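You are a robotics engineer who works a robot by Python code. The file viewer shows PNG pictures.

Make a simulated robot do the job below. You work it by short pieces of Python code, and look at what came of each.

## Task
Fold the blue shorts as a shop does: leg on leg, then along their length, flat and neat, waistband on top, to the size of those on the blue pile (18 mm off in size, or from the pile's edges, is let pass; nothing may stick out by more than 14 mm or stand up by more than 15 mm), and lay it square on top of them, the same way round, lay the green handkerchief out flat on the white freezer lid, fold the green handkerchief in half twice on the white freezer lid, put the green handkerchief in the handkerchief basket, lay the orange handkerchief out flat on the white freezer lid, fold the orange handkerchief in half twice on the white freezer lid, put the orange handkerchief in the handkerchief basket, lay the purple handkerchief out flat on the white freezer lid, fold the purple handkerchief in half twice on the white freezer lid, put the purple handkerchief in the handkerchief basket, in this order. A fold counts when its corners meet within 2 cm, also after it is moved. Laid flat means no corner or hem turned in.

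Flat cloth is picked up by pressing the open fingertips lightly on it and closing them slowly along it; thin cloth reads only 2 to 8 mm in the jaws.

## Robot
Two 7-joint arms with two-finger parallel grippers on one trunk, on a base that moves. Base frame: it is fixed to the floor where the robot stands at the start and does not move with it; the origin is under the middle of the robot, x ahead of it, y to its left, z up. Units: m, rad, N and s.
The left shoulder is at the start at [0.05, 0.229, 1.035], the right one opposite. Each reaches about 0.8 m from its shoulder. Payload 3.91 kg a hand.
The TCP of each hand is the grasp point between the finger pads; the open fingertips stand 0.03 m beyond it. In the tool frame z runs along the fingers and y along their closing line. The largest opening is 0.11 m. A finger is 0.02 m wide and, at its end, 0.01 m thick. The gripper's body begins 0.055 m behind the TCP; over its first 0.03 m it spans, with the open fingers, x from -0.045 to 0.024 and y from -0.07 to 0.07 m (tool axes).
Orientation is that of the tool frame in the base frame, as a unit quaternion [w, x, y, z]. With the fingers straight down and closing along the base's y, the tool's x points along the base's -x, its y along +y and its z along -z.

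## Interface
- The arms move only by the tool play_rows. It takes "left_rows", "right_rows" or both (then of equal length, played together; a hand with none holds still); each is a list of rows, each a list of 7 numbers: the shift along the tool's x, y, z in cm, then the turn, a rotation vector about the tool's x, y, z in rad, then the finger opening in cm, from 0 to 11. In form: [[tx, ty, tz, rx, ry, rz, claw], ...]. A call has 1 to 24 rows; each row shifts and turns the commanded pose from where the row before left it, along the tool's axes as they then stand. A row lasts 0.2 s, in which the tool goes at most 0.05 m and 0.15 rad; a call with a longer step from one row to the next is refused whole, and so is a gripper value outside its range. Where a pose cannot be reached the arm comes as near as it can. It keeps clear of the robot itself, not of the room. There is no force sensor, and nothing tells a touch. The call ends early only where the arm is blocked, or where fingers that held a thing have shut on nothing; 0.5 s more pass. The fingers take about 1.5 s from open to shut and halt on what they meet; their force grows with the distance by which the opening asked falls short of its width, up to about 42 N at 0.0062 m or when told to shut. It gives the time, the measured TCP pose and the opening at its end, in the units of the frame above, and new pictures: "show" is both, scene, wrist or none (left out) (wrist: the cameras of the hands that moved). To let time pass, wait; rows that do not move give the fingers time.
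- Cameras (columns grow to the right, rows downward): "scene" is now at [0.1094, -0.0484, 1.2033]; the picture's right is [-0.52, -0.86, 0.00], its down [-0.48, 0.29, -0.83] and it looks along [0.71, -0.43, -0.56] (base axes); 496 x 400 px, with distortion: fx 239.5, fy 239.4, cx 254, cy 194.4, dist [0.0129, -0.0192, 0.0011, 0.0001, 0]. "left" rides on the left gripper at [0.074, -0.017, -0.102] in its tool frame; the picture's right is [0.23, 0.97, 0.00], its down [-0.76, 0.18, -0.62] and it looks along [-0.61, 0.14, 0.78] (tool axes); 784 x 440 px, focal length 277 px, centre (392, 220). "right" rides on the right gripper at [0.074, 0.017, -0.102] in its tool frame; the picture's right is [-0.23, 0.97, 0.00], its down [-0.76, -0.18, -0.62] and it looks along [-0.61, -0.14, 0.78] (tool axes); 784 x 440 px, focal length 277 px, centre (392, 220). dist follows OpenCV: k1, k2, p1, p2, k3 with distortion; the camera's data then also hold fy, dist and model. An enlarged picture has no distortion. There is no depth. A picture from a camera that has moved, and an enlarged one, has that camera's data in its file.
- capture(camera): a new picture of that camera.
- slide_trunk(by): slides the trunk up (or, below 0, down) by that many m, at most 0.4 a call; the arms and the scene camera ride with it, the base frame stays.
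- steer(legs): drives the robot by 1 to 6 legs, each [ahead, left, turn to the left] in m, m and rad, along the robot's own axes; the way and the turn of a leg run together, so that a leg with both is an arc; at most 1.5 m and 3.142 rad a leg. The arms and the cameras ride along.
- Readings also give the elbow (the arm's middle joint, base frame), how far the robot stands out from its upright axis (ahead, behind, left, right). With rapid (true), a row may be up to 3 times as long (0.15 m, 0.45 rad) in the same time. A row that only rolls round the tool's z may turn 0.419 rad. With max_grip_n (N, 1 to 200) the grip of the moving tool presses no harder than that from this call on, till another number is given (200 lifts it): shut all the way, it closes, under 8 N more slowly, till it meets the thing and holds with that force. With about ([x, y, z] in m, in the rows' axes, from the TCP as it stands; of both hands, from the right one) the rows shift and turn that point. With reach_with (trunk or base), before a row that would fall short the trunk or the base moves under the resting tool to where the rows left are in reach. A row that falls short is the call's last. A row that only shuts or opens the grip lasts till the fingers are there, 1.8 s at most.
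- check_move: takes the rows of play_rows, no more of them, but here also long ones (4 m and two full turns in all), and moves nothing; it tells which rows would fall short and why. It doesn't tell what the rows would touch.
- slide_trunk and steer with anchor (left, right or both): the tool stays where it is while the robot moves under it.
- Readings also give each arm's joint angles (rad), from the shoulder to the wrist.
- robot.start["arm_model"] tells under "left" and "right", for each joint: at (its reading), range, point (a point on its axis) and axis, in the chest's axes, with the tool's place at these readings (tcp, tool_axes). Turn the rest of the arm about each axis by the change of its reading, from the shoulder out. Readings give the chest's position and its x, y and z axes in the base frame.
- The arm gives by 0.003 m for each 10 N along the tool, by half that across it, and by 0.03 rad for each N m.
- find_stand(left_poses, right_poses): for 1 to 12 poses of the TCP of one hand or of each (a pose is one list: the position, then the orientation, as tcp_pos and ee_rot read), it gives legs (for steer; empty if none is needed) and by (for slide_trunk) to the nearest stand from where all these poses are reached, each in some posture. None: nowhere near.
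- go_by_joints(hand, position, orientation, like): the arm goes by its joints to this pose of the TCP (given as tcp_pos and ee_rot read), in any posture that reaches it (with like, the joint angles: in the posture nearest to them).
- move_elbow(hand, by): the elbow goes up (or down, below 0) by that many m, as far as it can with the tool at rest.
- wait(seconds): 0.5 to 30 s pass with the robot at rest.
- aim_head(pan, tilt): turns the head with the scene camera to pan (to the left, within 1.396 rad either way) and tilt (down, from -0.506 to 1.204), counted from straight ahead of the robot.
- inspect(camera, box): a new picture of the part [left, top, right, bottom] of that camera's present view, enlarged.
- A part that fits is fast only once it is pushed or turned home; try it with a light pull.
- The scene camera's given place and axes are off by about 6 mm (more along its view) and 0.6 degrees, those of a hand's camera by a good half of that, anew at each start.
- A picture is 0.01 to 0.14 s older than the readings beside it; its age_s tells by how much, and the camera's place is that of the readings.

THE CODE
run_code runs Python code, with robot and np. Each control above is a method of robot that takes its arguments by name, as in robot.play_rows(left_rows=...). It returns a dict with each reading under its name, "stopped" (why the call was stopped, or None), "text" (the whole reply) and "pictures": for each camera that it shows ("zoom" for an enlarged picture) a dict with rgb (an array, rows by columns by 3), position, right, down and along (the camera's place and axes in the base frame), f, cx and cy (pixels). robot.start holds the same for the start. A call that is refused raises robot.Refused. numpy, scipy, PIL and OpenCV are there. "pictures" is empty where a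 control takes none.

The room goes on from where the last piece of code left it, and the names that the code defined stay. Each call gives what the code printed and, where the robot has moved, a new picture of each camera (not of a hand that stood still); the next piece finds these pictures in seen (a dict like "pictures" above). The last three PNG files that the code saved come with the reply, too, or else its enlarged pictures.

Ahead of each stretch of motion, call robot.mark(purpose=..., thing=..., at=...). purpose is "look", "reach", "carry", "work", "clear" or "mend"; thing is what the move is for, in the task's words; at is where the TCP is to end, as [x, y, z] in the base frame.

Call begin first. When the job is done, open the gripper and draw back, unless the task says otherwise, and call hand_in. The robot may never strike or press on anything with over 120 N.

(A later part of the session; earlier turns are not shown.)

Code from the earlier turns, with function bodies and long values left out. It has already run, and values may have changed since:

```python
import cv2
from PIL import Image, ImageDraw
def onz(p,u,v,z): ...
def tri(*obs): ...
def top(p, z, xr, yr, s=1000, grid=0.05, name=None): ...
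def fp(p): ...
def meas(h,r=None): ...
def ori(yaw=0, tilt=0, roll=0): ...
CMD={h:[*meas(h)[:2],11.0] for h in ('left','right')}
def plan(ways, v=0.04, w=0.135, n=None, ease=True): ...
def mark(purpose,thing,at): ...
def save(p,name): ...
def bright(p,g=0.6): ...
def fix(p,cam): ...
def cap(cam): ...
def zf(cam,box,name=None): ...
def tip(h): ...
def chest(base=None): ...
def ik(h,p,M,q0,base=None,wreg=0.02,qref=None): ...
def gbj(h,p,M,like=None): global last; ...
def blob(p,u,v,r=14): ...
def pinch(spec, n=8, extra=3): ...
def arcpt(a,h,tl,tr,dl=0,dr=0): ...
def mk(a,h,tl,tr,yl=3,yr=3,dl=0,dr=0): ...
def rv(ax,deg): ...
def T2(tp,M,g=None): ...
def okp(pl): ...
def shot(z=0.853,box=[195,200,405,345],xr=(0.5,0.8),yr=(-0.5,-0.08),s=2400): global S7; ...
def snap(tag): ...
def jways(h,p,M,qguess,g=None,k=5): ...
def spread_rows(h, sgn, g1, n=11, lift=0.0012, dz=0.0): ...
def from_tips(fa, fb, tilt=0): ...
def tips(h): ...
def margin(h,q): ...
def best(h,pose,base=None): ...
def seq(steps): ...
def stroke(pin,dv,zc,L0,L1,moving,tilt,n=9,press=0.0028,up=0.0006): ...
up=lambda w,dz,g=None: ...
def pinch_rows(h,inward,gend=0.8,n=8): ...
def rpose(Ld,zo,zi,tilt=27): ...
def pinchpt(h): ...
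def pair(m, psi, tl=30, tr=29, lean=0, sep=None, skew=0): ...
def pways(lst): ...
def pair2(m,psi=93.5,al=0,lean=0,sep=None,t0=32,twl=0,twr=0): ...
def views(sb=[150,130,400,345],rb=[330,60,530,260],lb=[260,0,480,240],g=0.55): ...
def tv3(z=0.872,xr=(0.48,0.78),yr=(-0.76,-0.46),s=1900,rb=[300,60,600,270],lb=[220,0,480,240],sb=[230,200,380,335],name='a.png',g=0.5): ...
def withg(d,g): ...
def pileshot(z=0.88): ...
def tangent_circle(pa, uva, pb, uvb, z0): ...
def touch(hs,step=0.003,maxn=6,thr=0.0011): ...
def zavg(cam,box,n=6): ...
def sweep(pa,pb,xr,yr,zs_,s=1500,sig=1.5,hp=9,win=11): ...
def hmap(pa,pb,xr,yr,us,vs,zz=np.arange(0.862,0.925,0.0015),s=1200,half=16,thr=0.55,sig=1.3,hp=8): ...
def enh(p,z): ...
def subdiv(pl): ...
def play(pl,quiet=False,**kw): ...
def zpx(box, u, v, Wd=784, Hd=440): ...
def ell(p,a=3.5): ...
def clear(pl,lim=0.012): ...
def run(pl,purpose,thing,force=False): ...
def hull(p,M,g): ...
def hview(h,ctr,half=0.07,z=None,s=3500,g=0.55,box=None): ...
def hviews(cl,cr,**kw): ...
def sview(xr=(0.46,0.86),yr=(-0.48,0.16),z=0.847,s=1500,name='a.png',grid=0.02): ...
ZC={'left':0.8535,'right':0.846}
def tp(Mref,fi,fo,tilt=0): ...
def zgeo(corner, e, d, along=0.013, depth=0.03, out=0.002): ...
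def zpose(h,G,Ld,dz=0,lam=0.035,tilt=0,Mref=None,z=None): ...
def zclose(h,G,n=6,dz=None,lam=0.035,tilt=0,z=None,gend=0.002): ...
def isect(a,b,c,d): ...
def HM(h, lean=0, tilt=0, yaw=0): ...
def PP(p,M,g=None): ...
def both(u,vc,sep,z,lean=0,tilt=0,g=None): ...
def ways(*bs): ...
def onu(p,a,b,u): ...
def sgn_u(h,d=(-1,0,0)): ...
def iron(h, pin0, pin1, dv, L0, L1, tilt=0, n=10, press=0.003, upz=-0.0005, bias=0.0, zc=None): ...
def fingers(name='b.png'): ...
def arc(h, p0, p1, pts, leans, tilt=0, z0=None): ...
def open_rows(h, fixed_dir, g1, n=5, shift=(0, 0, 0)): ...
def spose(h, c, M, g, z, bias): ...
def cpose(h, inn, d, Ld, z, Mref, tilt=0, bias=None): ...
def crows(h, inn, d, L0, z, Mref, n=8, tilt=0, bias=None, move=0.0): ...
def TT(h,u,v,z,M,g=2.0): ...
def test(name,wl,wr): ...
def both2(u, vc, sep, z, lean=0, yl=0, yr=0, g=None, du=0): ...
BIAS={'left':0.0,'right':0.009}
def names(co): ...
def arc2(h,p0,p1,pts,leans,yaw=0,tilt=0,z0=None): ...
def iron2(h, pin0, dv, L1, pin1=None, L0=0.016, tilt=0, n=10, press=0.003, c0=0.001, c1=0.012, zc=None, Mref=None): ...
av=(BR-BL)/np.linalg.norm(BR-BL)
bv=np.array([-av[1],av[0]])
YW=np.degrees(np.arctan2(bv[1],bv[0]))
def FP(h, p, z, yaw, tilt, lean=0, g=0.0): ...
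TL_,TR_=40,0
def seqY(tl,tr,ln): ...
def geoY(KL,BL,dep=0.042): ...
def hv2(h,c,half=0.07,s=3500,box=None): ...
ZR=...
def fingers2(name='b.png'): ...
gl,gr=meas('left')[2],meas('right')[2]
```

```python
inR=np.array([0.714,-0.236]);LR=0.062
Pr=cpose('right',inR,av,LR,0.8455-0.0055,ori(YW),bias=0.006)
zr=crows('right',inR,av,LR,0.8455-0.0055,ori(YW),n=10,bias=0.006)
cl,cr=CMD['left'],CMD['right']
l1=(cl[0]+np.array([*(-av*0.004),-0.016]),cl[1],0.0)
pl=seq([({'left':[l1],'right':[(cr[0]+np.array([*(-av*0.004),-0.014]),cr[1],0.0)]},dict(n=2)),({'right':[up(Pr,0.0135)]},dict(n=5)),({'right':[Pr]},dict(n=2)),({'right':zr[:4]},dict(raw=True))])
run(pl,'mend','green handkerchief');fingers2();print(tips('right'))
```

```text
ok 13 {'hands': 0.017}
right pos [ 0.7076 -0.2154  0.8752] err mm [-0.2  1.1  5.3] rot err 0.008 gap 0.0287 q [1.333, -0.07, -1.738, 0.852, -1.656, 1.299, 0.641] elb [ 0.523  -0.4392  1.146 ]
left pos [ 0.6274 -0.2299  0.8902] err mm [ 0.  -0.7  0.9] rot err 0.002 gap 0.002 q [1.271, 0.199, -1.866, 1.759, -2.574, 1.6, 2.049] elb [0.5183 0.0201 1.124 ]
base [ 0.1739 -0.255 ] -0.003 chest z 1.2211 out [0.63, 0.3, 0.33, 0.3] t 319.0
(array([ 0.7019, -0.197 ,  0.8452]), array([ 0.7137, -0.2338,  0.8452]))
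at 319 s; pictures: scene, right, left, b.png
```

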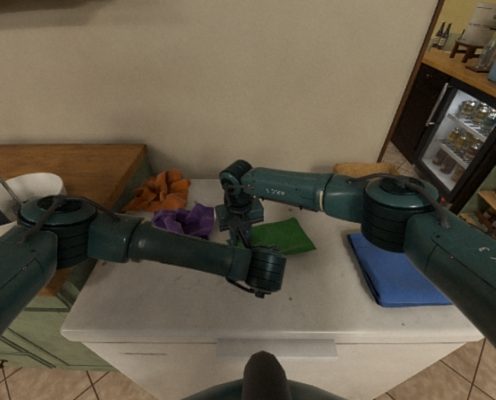

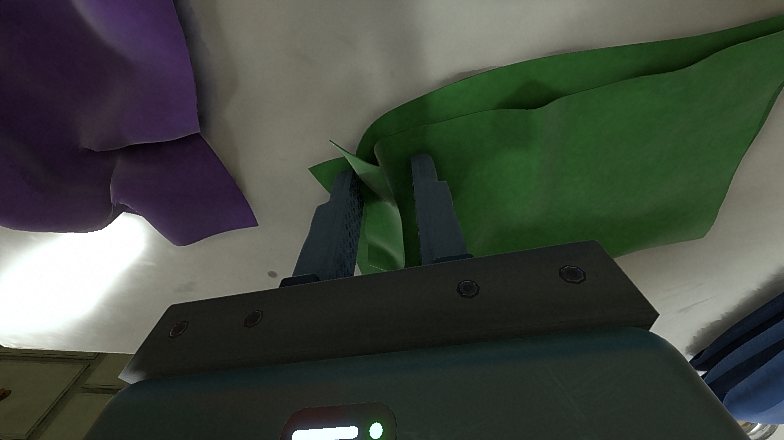

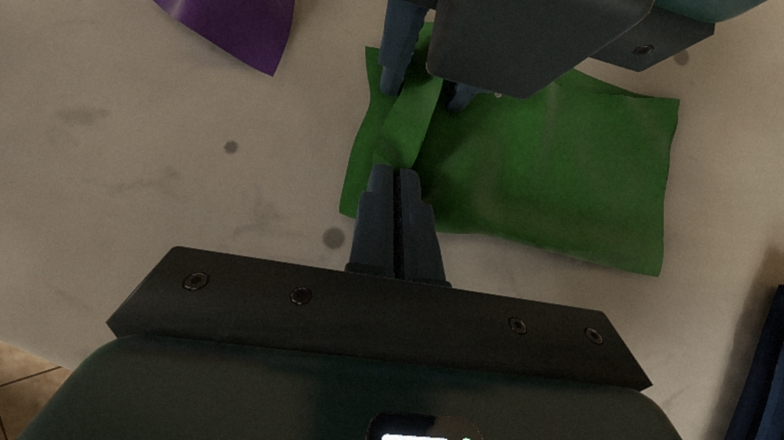

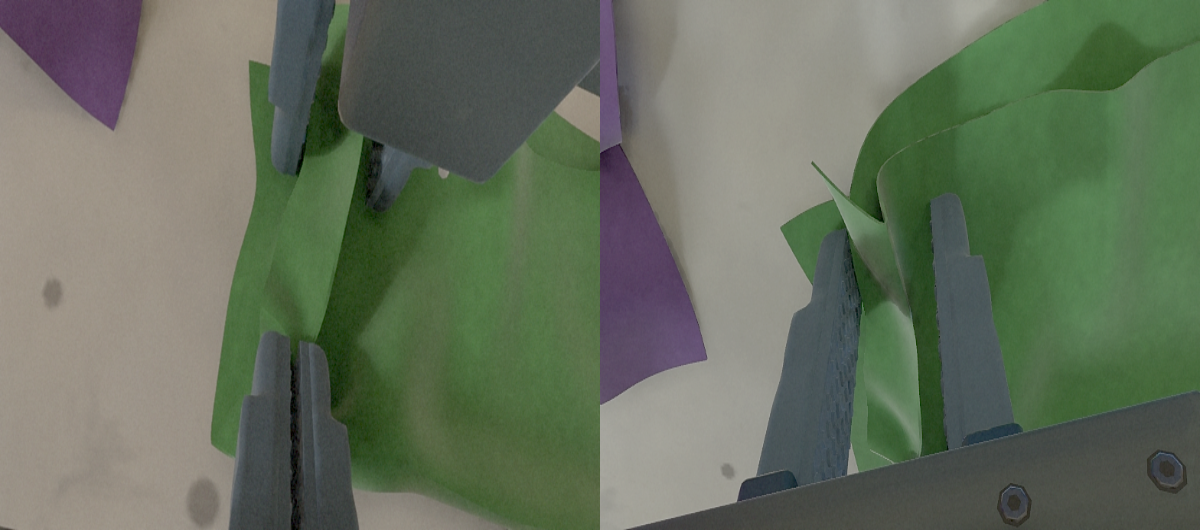

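```python
mark('mend','green handkerchief',zr[-1][0]);play({'right':zr[4:]})
fingers2('a.png')
gr=meas('right')[2]
if 0.001<gr<0.0065:
    w={'right':[(CMD['right'][0]+np.array([*(av*0.004),0.030]),CMD['right'][1],0.0)],'left':[(CMD['left'][0]+np.array([*(av*0.006),0.016]),CMD['left'][1],0.0)]}
    run(plan(w,n=3),'work','green handkerchief');fingers2()
```

```text
right pos [ 0.711  -0.2267  0.8752] err mm [-1.2  3.7  5.4] rot err 0.005 gap 0.0055 q [1.335, -0.04, -1.733, 0.864, -1.646, 1.299, 0.618] elb [ 0.5242 -0.4483  1.1459]
base [ 0.1739 -0.255 ] -0.002 chest z 1.2211 out [0.64, 0.3, 0.33, 0.3] t 320.5
ok 3 {'hands': 0.019}
right pos [ 0.7131 -0.2338  0.8996] err mm [-0.4  0.5 -0.2] rot err 0.006 gap 0.0026 q [1.381, 0.0, -1.717, 0.932, -1.63, 1.339, 0.639] elb [ 0.5284 -0.4606  1.1589]
left pos [ 0.6292 -0.2354  0.9056] err mm [-0.  -0.5  0.3] rot err 0.004 gap 0.002 q [1.292, 0.19, -1.84, 1.772, -2.548, 1.627, 2.035] elb [0.5205 0.0166 1.131 ]
base [ 0.1739 -0.255 ] -0.002 chest z 1.2211 out [0.64, 0.3, 0.32, 0.3] t 322.2
at 322 s; pictures: scene, right, left, a.png, b.png
```

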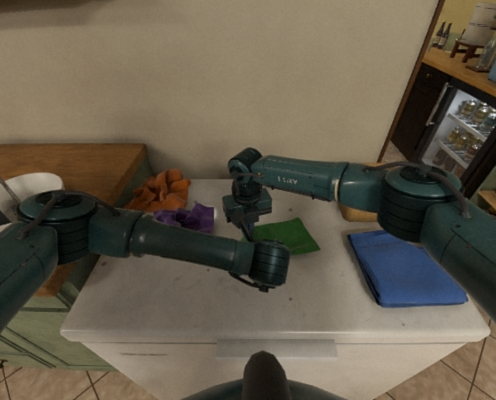

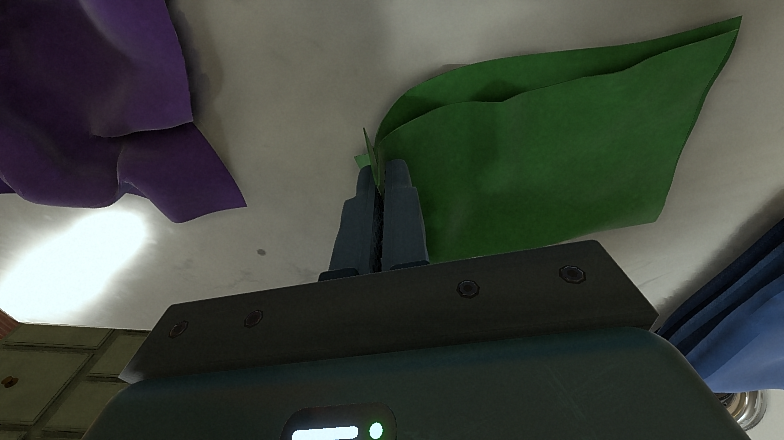

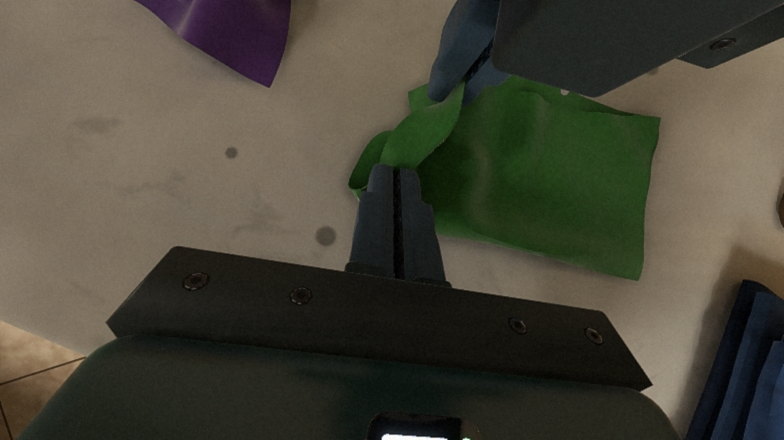

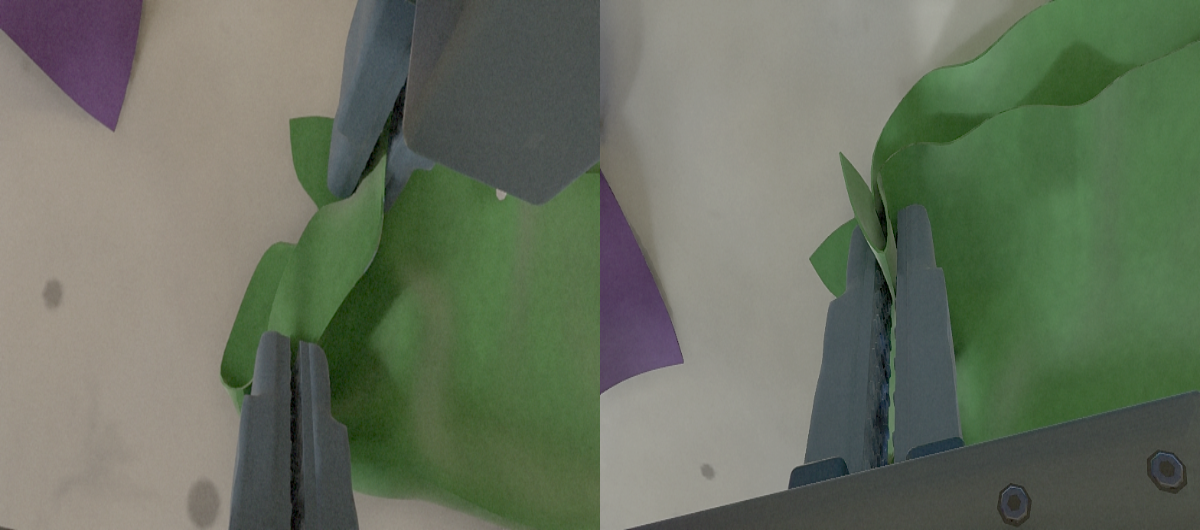

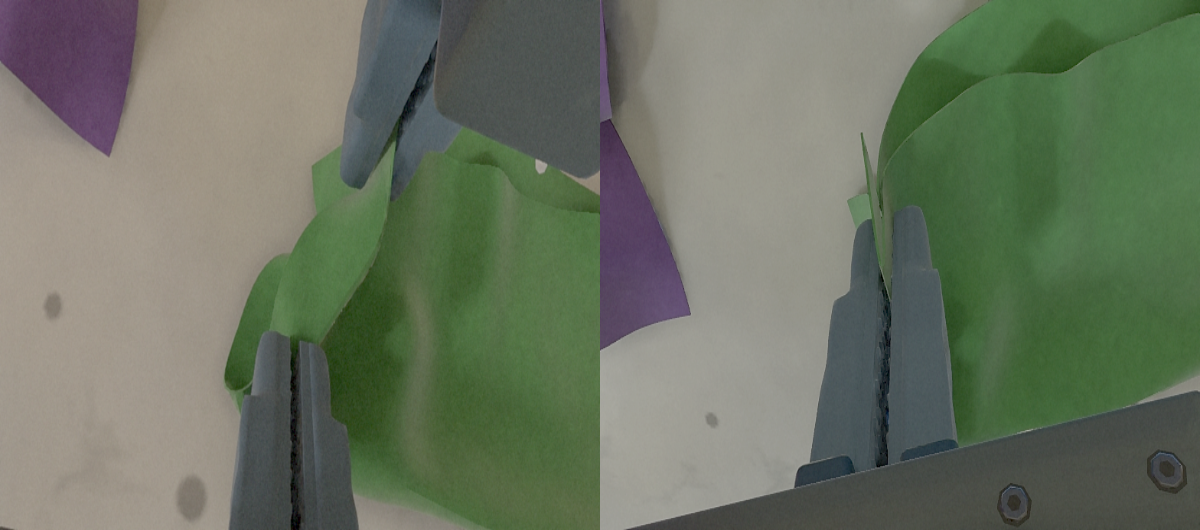

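```python
pr_=zf('right',[560,0,784,260]);pl_=zf('left',[540,70,720,310])
save(bright(pr_,0.55),'a.png')
p_=fix(fp(seen['right']),'right');q_=fix(fp(seen['left']),'left')
BR2=onz(p_,741,17,0.8455)[:2];KR2=onz(p_,659,222,0.8475)[:2];print(BR2,KR2,onz(q_,660,118,0.853),onz(q_,640,279,0.855))
KR2=onz(q_,640,279,0.855)[:2]
s0R=tip('right')[:2];s0L=(tips('left')[0]+tips('left')[1])[:2]/2
s1R=BR2-0.030*bv-0.063*av;s1L=KR2+0.020*bv-0.042*av;print(s0R,s1R,s0L,s1L)
def way(h,s0,s1,pts,yaw,tilt,lean=None):
    out=[]
    for i,(s,hh) in enumerate(pts):
        Mx=rv([*bv,0],0 if lean is None else lean[i])@ori(yaw,tilt);z={'left':0.8537,'right':0.8458}[h]+hh+0.009*np.sin(np.radians(abs(tilt)))
        out.append(PP((*(np.array(s0)*(1-s)+np.array(s1)*s),z),Mx,0.0))
    return out
wl=way('left',s0L,s1L,[(0.2,0.05),(0.5,0.066),(0.8,0.048),(0.96,0.024)],YW,TL_)
wr=way('right',s0R,s1R,[(0.2,0.04),(0.5,0.052),(0.8,0.04),(0.96,0.022)],YW,0,[3,8,12,14])
pl=plan({'left':wl,'right':wr},v=0.018);print(okp(pl),clear(pl))
```

```text
[ 0.796  -0.3873] [ 0.6817 -0.4291] [ 0.7975 -0.3884  0.853 ] [ 0.6803 -0.4256  0.855 ]
[ 0.7133 -0.2334] [ 0.7482 -0.3365] [ 0.6476 -0.2296] [ 0.6865 -0.3795]
ok {'hands': 0.021}
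at 322 s; pictures: scene, a.png
```

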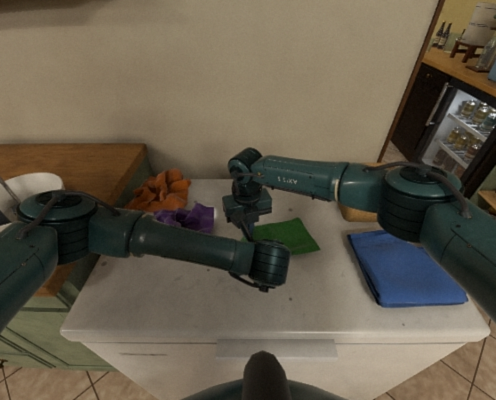

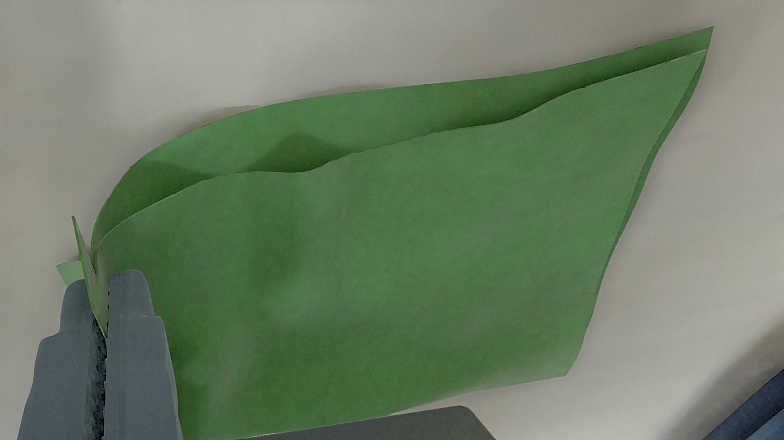

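```python
run(pl,'work','green handkerchief');fingers2()
sview(xr=(0.58,0.86),yr=(-0.48,-0.20),s=2200,name='a.png')
Image.fromarray(np.hstack([hv2('left',(0.72,-0.36),half=0.09,s=2800),hv2('right',(0.73,-0.345),half=0.09,s=2800)])).save('c.png')
```

```text
ok 10 {'hands': 0.021}
left pos [ 0.6681 -0.3781  0.9074] err mm [1.5 1.3 0.9] rot err 0.008 gap 0.002 q [1.251, -0.288, -1.777, 1.115, -2.489, 1.529, 1.874] elb [ 0.5015 -0.129   1.125 ]
right pos [ 0.7473 -0.3406  0.8953] err mm [-1.7 -1.3 -1.6] rot err 0.005 gap 0.0029 q [1.319, 0.281, -1.583, 0.927, -1.48, 1.288, 0.288] elb [ 0.5185 -0.5476  1.1448]
base [ 0.1739 -0.255 ] -0.002 chest z 1.2211 out [0.68, 0.3, 0.3, 0.36] t 324.7
at 325 s; pictures: scene, right, left, b.png, a.png, c.png
```

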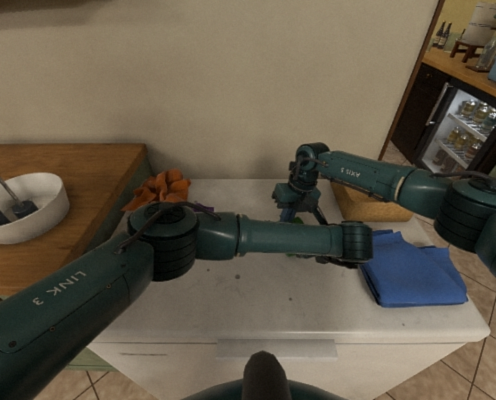

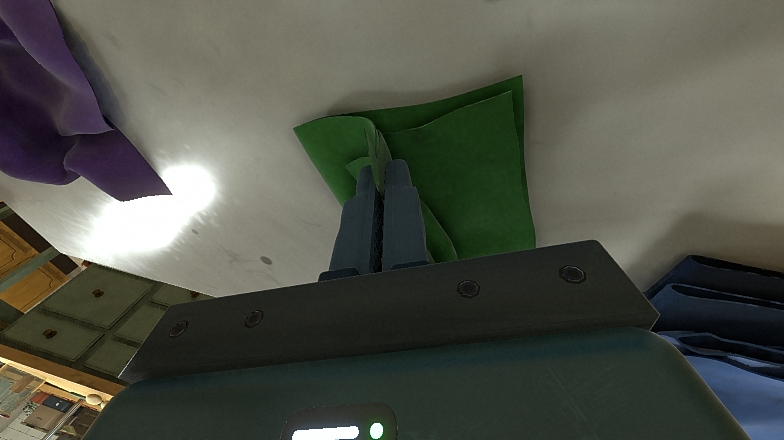

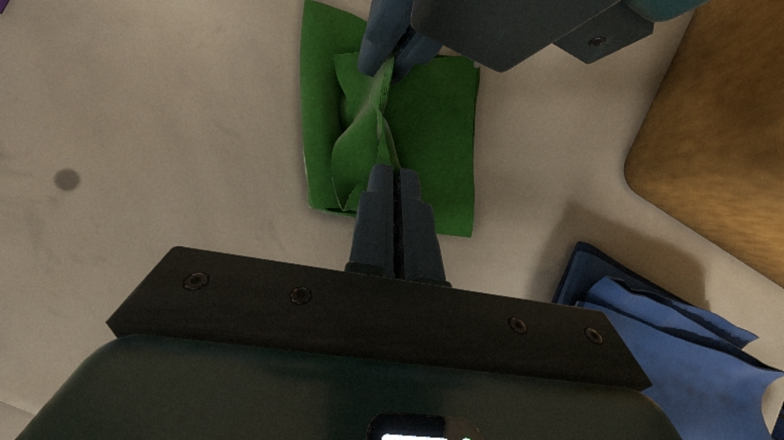

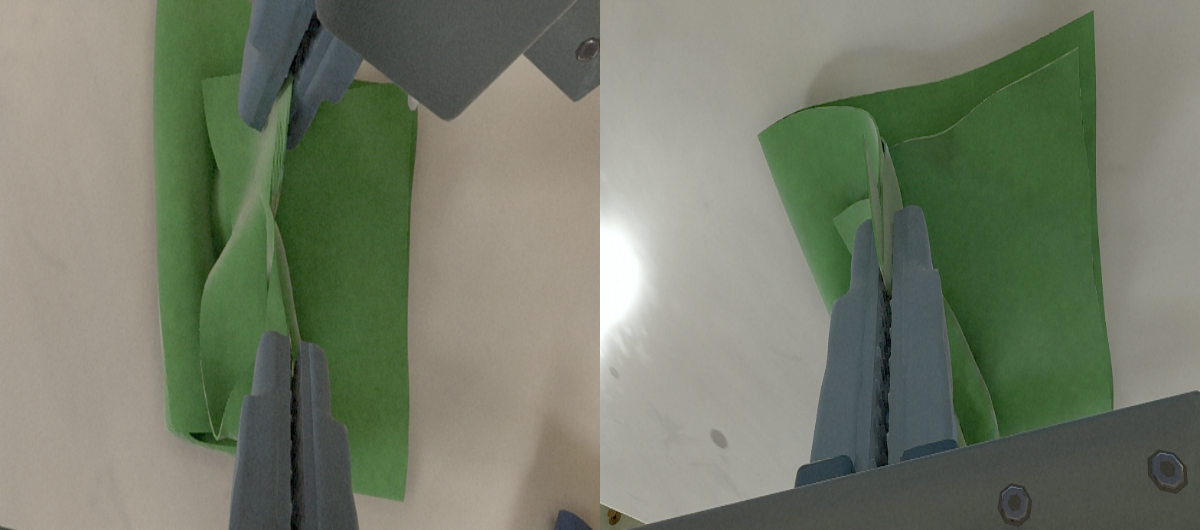

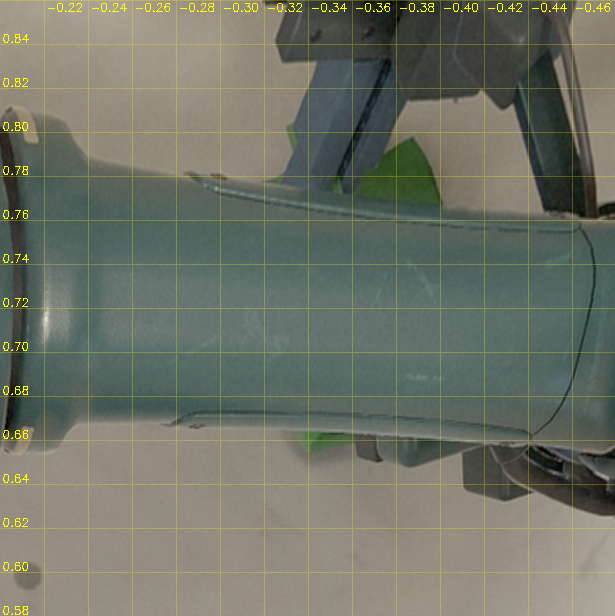

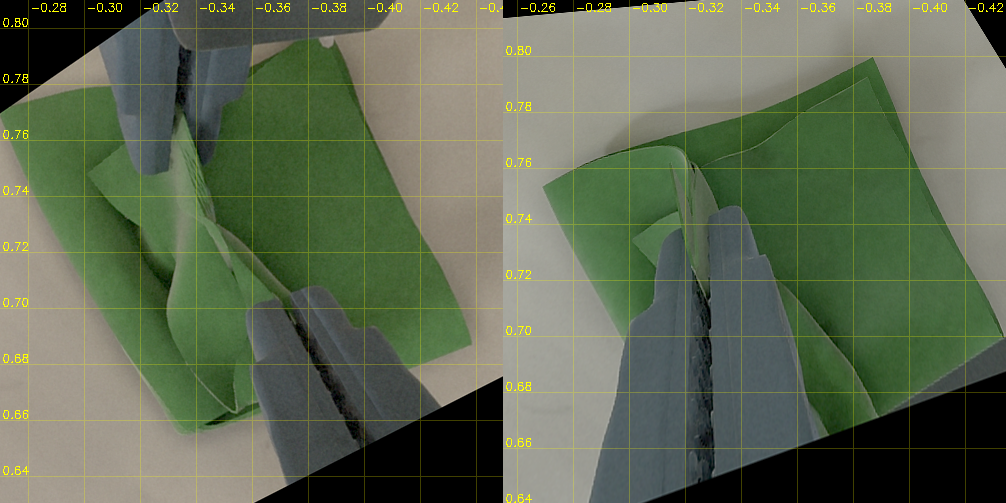

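```python
pR=tip('right')[:2];pL=(tips('left')[0]+tips('left')[1])[:2]/2;print(pR,pL)
r1=PP((*(pR+0.012*av),0.8458+0.016),rv([*bv,0],30)@ori(YW),0.0)
l1=PP((*(pL+0.010*av+0.002*bv),0.8537+0.0058+0.012),ori(YW,TL_),0.0)
pl=plan({'left':[l1],'right':[r1]},n=4)
run(pl,'work','green handkerchief')
po={h:open_rows(h,(*av,0),3.0,n=4,shift=(*(av*0.006),0.0)) for h in ('left','right')}
e_l,e_r=po['left'][-1],po['right'][-1]
pl=seq([(po,dict(raw=True)),({'left':[(e_l[0]+np.array([*(av*0.008-bv*0.02),0.04]),e_l[1],3.0)],'right':[(e_r[0]+np.array([*(av*0.025),0.012]),e_r[1],3.0)]},dict(n=4))])
run(pl,'clear','green handkerchief');fingers2()
Image.fromarray(np.hstack([hv2('left',(0.72,-0.36),half=0.09,s=2800),hv2('right',(0.73,-0.345),half=0.09,s=2800)])).save('c.png')
```

```text
[ 0.7451 -0.3337] [ 0.6866 -0.372 ]
ok 4 {'hands': 0.026}
left pos [ 0.673  -0.3871  0.8959] err mm [-0.2 -0.3  1.4] rot err 0.003 gap 0.002 q [1.227, -0.328, -1.789, 1.028, -2.496, 1.48, 1.854] elb [ 0.4951 -0.1406  1.1201]
right pos [ 0.7524 -0.3595  0.8875] err mm [-0.9 -0.1 -0.3] rot err 0.006 gap 0.0026 q [1.225, 0.312, -1.431, 0.754, -1.283, 1.312, 0.002] elb [ 0.5081 -0.5575  1.1219]
base [ 0.1739 -0.255 ] -0.002 chest z 1.2211 out [0.7, 0.3, 0.3, 0.37] t 326.0
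ok 8 {'hands': 0.033}
right pos [ 0.7583 -0.3753  0.9074] err mm [-0.5  1.4  0.1] rot err 0.005 gap 0.0304 q [1.257, 0.335, -1.419, 0.744, -1.269, 1.363, -0.014] elb [ 0.5095 -0.5646  1.1322]
left pos [ 0.653  -0.3922  0.9346] err mm [-0.8 -0.3  0.1] rot err 0.004 gap 0.0299 q [1.288, -0.311, -1.74, 1.166, -2.461, 1.599, 1.881] elb [ 0.5031 -0.1358  1.1368]
base [ 0.1739 -0.255 ] -0.002 chest z 1.2211 out [0.7, 0.3, 0.3, 0.38] t 328.1
at 328 s; pictures: scene, right, left, b.png, c.png
```

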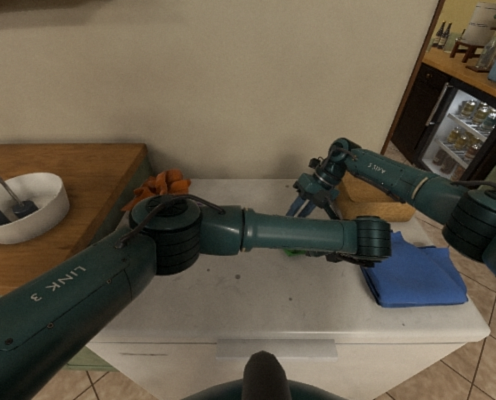

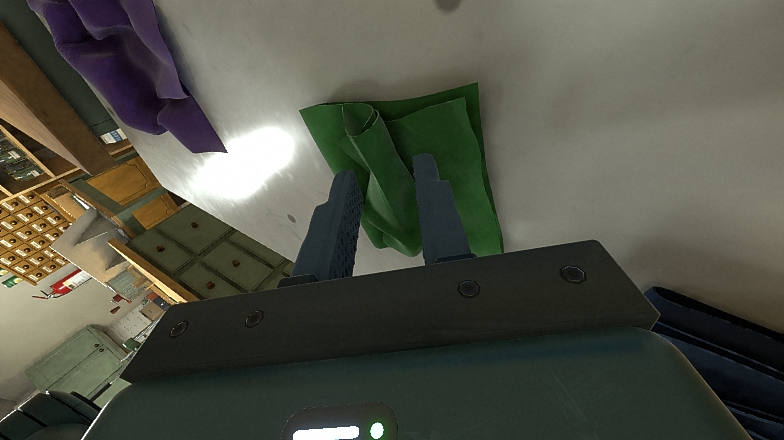

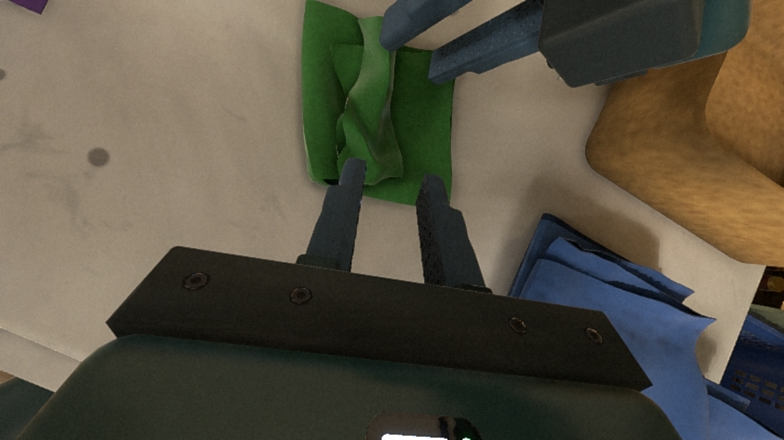

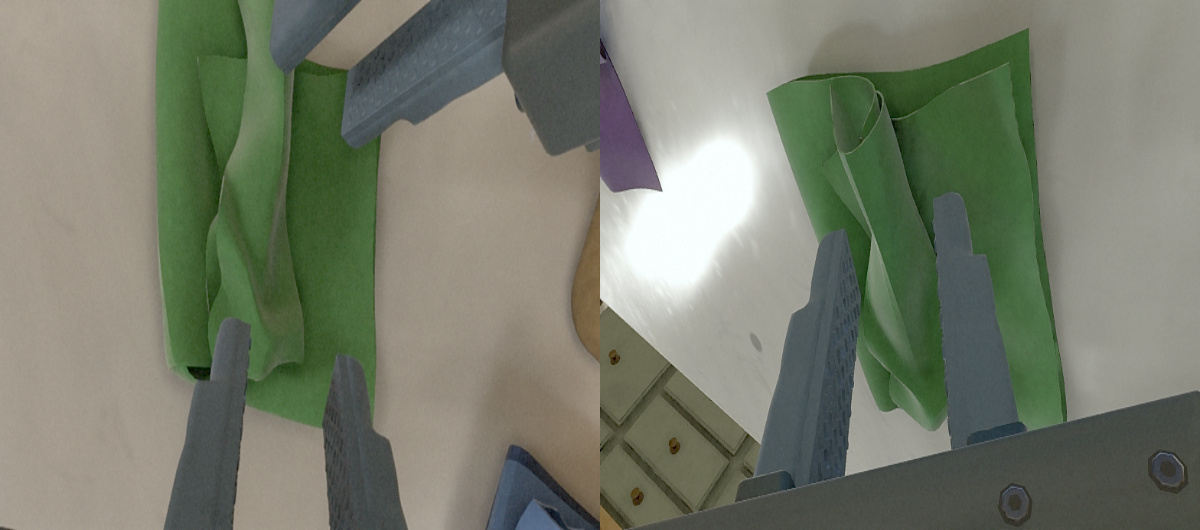

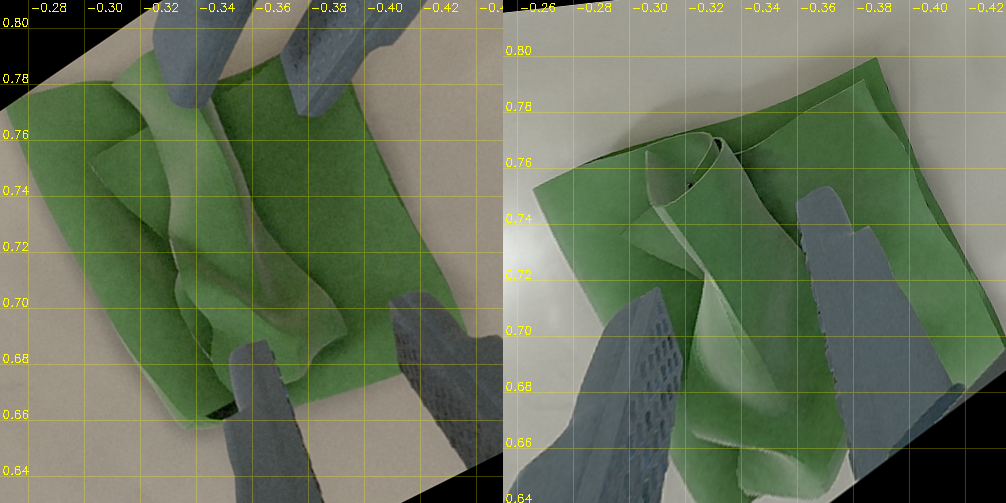

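```python
def iron3(h,pin,dv,prof,tilt=0,press=0.003,zc=None,Mref=None,n=11,pin1=None):
    # prof: [(distance between the fingers, height of the stroking finger over the pin)]
    z=(ZC[h] if zc is None else zc)+0.009*abs(np.sin(np.radians(tilt)));dv=np.array(dv,float);dv/=np.linalg.norm(dv);rows=[]
    Mref=CMD[h][1] if Mref is None else Mref;pin=np.array(pin,float);pin1=pin if pin1 is None else np.array(pin1,float)
    sg=1 if tp(Mref,(*pin,z),(*(pin+dv*0.05),z),tilt)[1][:2,1]@dv>0 else -1
    Ls,Hs=np.array(prof).T
    for s in np.linspace(0,1,n+1):
        Ld=Ls[0]+(Ls[-1]-Ls[0])*s;dzz=np.interp(Ld,Ls,Hs)-sg*BIAS[h]*Ld;q=pin*(1-s)+pin1*s;zz=z-press+0.004*dzz/Ld
        rows.append(tp(Mref,(*q,zz),(*(q+dv*Ld),zz+dzz),tilt))
    return rows
ir=iron3('right',(0.751,-0.291),(0.24,-0.97),[(0.014,0.0035),(0.03,0.0075),(0.05,0.007),(0.07,0.0045),(0.09,0.003),(0.115,0.0028)],zc=0.8462,n=12,Mref=ori(YW))
parkL=PP((0.60,-0.13,0.96),ori(-30,25),3.0)
cl,cr=CMD['left'],CMD['right']
pl=seq([({'left':[(cl[0]+np.array([-0.04,0.08,0.03]),cl[1],3.0),parkL],'right':[up(cr,0.03,2.0),up(ir[0],0.04)]},dict(v=0.035)),({'right':[ir[0]]},dict(n=4))])
run(pl,'work','green handkerchief')
R_=zf('right',[290,70,550,260]);save(bright(R_,0.5),'b.png')
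S=zf('scene',[262,205,332,262]);save(bright(S,0.5),'a.png')
```

```text
ok 14 {'hands': 0.055}
right pos [ 0.7509 -0.2902  0.8776] err mm [-0.1  0.8  2.6] rot err 0.004 gap 0.0046 q [1.353, -0.089, -1.813, 0.675, -1.742, 1.393, 0.586] elb [ 0.5234 -0.4338  1.152 ]
left pos [ 0.5888 -0.1237  0.9878] err mm [-0.2 -0.   0.6] rot err 0.008 gap 0.0299 q [1.63, 0.857, -1.876, 2.224, -2.072, 1.07, 0.995] elb [0.4441 0.1996 1.2299]
base [ 0.1739 -0.255 ] -0.002 chest z 1.2234 out [0.67, 0.3, 0.52, 0.3] t 332.0
at 332 s; pictures: scene, right, left, b.png, a.png
```

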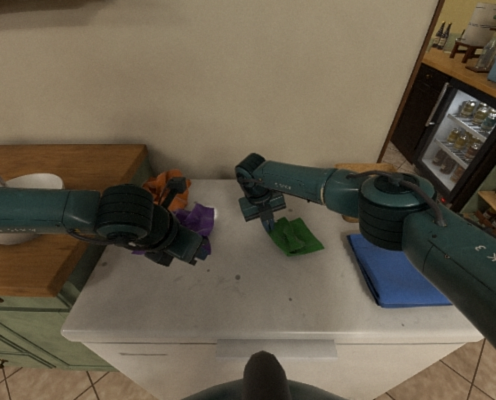

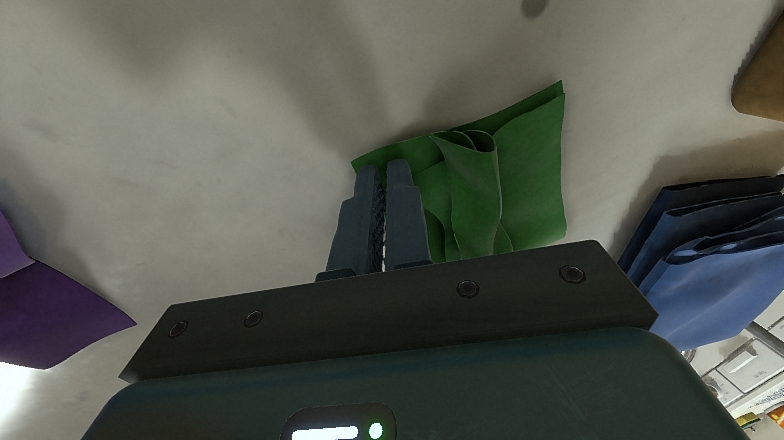

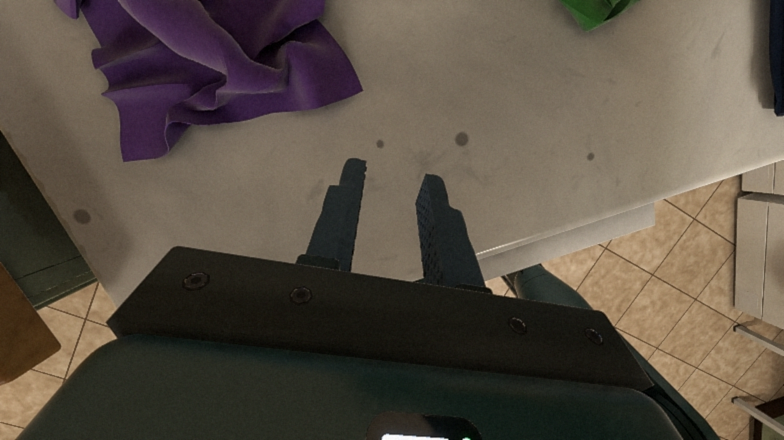

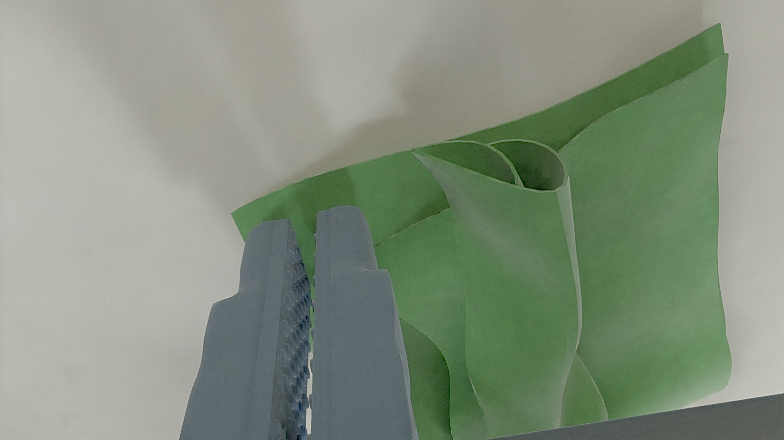

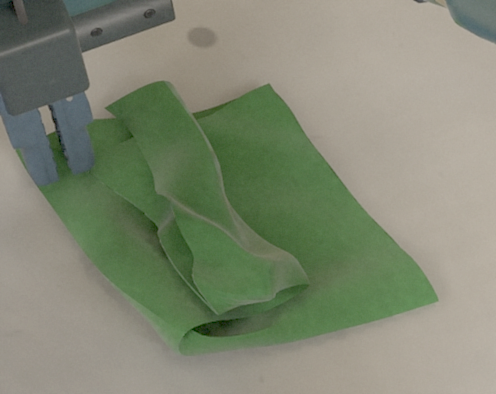

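```python
mark('work','green handkerchief',ir[-1][0]);play({'right':ir[1:7]})
R_=zf('right',[290,70,580,280]);save(bright(R_,0.5),'b.png')
S=zf('scene',[262,205,332,262]);save(bright(S,0.5),'a.png')
```

```text
right pos [ 0.7582 -0.3187  0.8788] err mm [-0.   1.5  3.1] rot err 0.008 gap 0.0551 q [1.347, 0.073, -1.731, 0.782, -1.667, 1.319, 0.501] elb [ 0.5269 -0.4834  1.1521]
base [ 0.1739 -0.255 ] -0.002 chest z 1.2234 out [0.68, 0.3, 0.52, 0.3] t 334.0
at 334 s; pictures: scene, right, b.png, a.png
```

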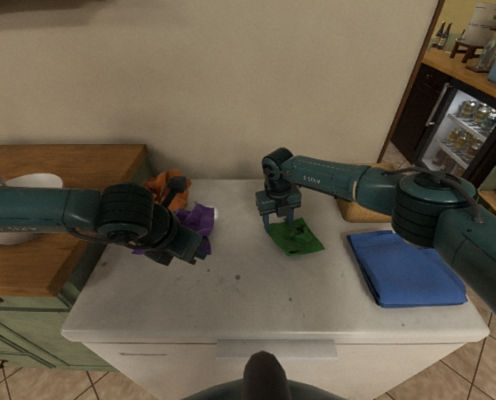

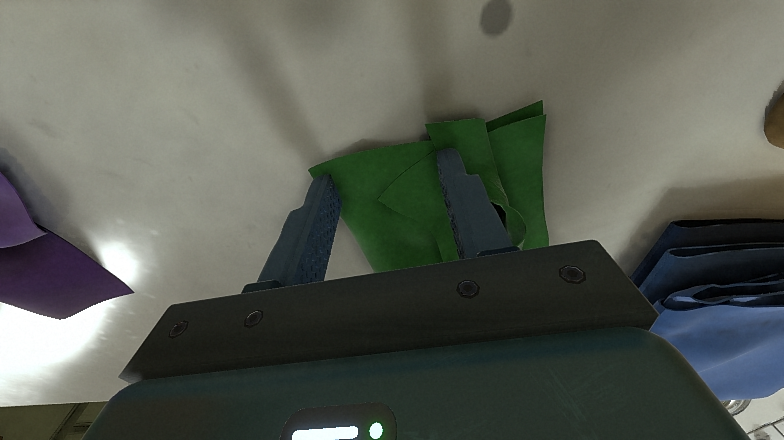

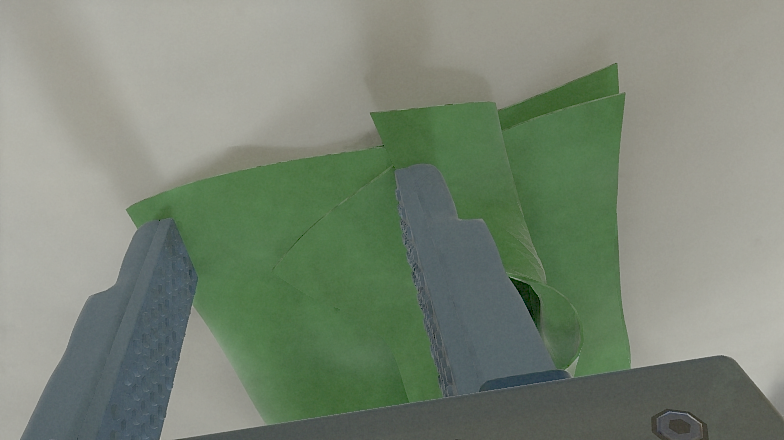

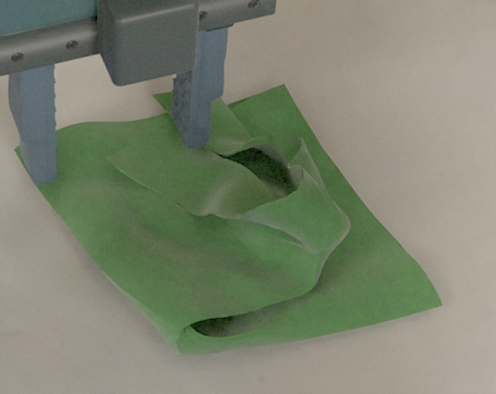

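```python
c=CMD['right']
hv=PP((0.728,-0.312,0.8462+0.045),ori(YW+5),0.6)
pl=plan({'right':[up(c,0.03,5.0),hv]},n=6)
run(pl,'mend','green handkerchief')
R_=zf('right',[290,60,580,270]);save(bright(R_,0.5),'b.png')
S=zf('scene',[262,205,332,262]);save(bright(S,0.5),'a.png')
```

```text
ok 6 {'hands': 0.126}
right pos [ 0.727  -0.3118  0.9212] err mm [-1.   0.2 -0. ] rot err 0.005 gap 0.0058 q [1.419, 0.216, -1.696, 1.1, -1.637, 1.363, 0.499] elb [ 0.5274 -0.5276  1.174 ]
base [ 0.1739 -0.255 ] -0.002 chest z 1.2236 out [0.65, 0.3, 0.52, 0.34] t 335.7
at 336 s; pictures: scene, right, b.png, a.png
```

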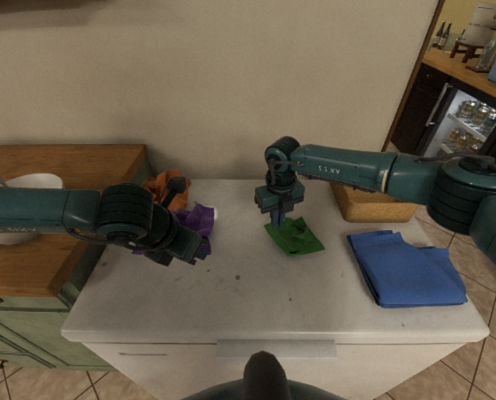

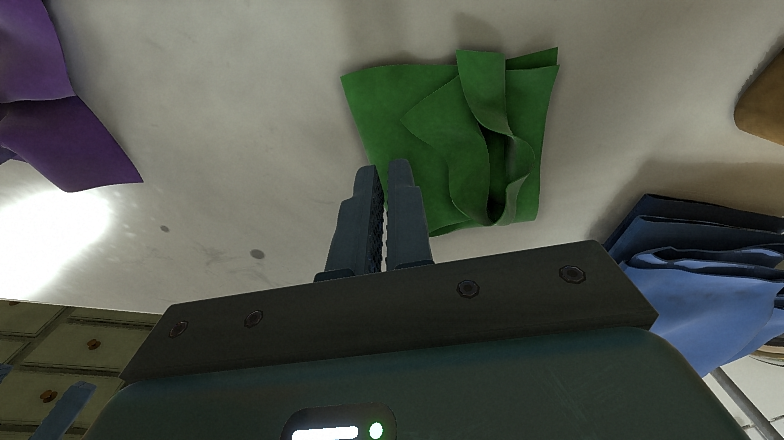

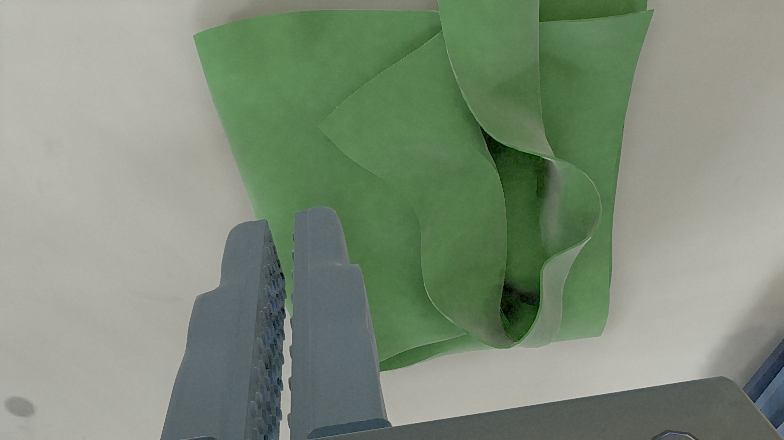

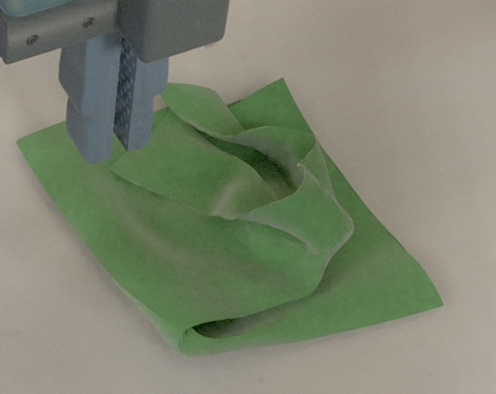

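```python
for k,(s_,r_) in dict(Btip=((110,168),(319,125)),Bmid=((218,217),(423,270)),foldfar=((17,142),(194,36)),BR=((283,78),(None,None)),KR=((443,305),(604,334)),foldnear=((182,350),(381,371))).items():
    print(k,tri((S,*s_),(R_,*r_)) if r_[0] else onz(S,*s_,0.847))
R2=zf('right',[290,20,600,260]);save(bright(R2,0.5),'b.png')
top(bright(R2,0.5),0.853,(0.64,0.82),(-0.45,-0.26),s=4000,grid=0.01*2,name='c.png');
```

```text
Btip (array([ 0.7466, -0.3183,  0.8493]), [0.0012, 0.0012])
Bmid (array([ 0.7103, -0.3583,  0.862 ]), [0.0002, 0.0002])
foldfar (array([ 0.7638, -0.2801,  0.8466]), [0.0013, 0.0013])
BR [ 0.8    -0.4002  0.847 ]
KR (array([ 0.6822, -0.4449,  0.8425]), [0.0001, 0.0001])
foldnear (array([ 0.6578, -0.3488,  0.8524]), [0.0096, 0.0096])
at 336 s; pictures: b.png, c.png
```

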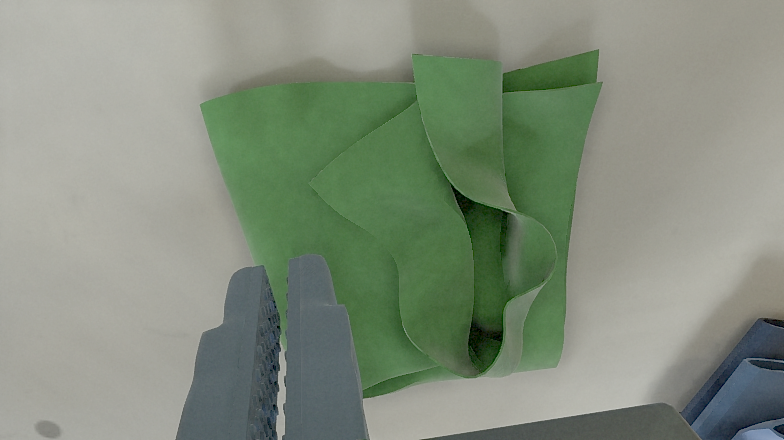

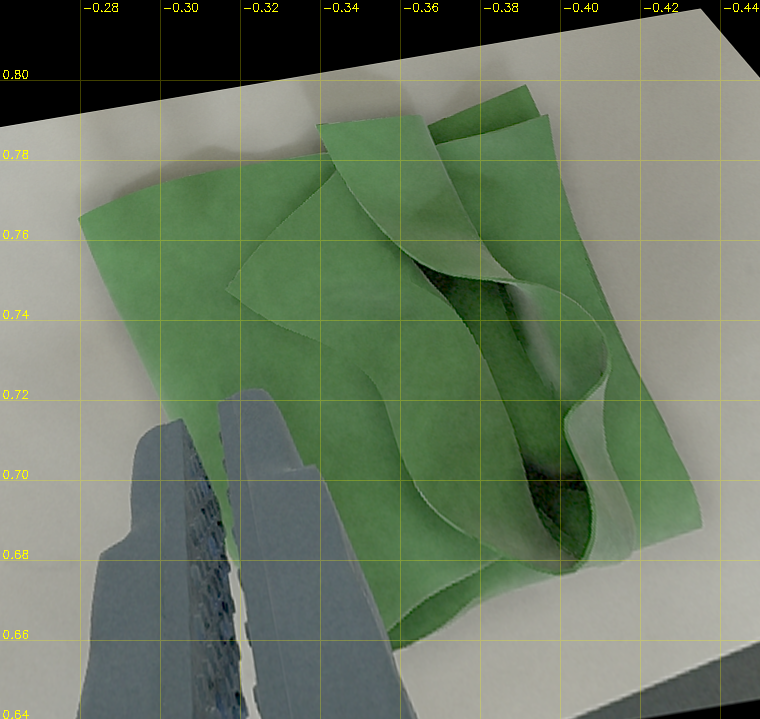

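```python
ir=iron3('right',(0.7235,-0.3105),(0.58,-0.815),[(0.012,0.0004),(0.025,0.0010),(0.05,0.0016),(0.08,0.002),(0.115,0.002)],zc=0.8460,n=12,Mref=ori(35),press=0.0035)
pl=seq([({'right':[up(ir[0],0.025),ir[0]]},dict(v=0.014)),({'right':ir[1:6]},dict(raw=True))])
run(pl,'work','green handkerchief')
R_=zf('right',[290,60,580,280]);save(bright(R_,0.5),'b.png')
S=zf('scene',[262,205,332,262]);save(bright(S,0.5),'a.png')
```

```text
ok 9 {'hands': 0.122}
right pos [ 0.7386 -0.3296  0.8769] err mm [-0.5  2.7  3.7] rot err 0.011 gap 0.0452 q [1.347, 0.201, -1.723, 0.984, -1.662, 1.285, 0.188] elb [ 0.5235 -0.5226  1.1521]
base [ 0.1739 -0.255 ] -0.002 chest z 1.2236 out [0.66, 0.3, 0.52, 0.34] t 337.8
at 338 s; pictures: scene, right, b.png, a.png
```

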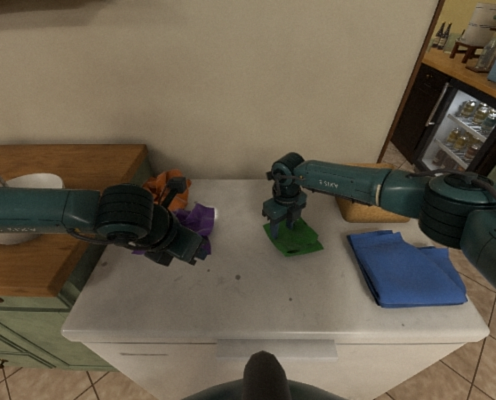

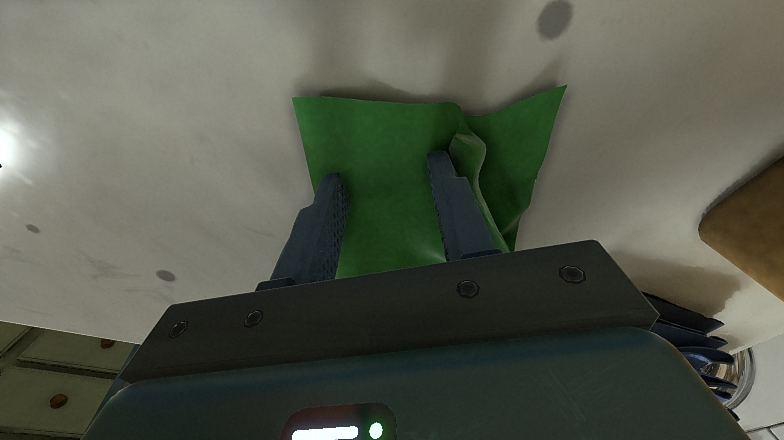

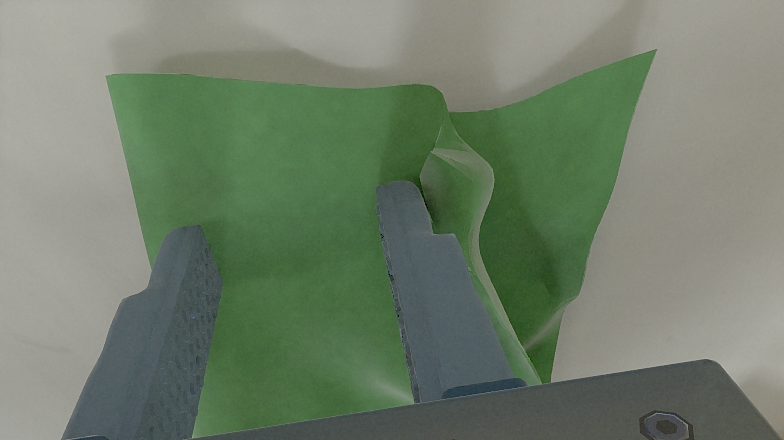

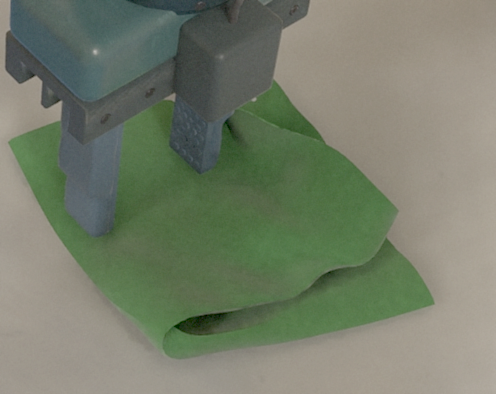

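```python
mark('work','green handkerchief',ir[-1][0]);play({'right':ir[6:]})
R_=zf('right',[290,40,600,280]);save(bright(R_,0.5),'b.png')
S=zf('scene',[262,205,332,262]);save(bright(S,0.5),'a.png')
```

```text
right pos [ 0.756  -0.3548  0.8764] err mm [-0.6  2.4  3.4] rot err 0.012 gap 0.1053 q [1.34, 0.213, -1.703, 0.894, -1.635, 1.283, 0.08] elb [ 0.523 -0.527  1.151]
base [ 0.1739 -0.255 ] -0.002 chest z 1.2234 out [0.68, 0.3, 0.52, 0.34] t 339.6
at 340 s; pictures: scene, right, b.png, a.png
```

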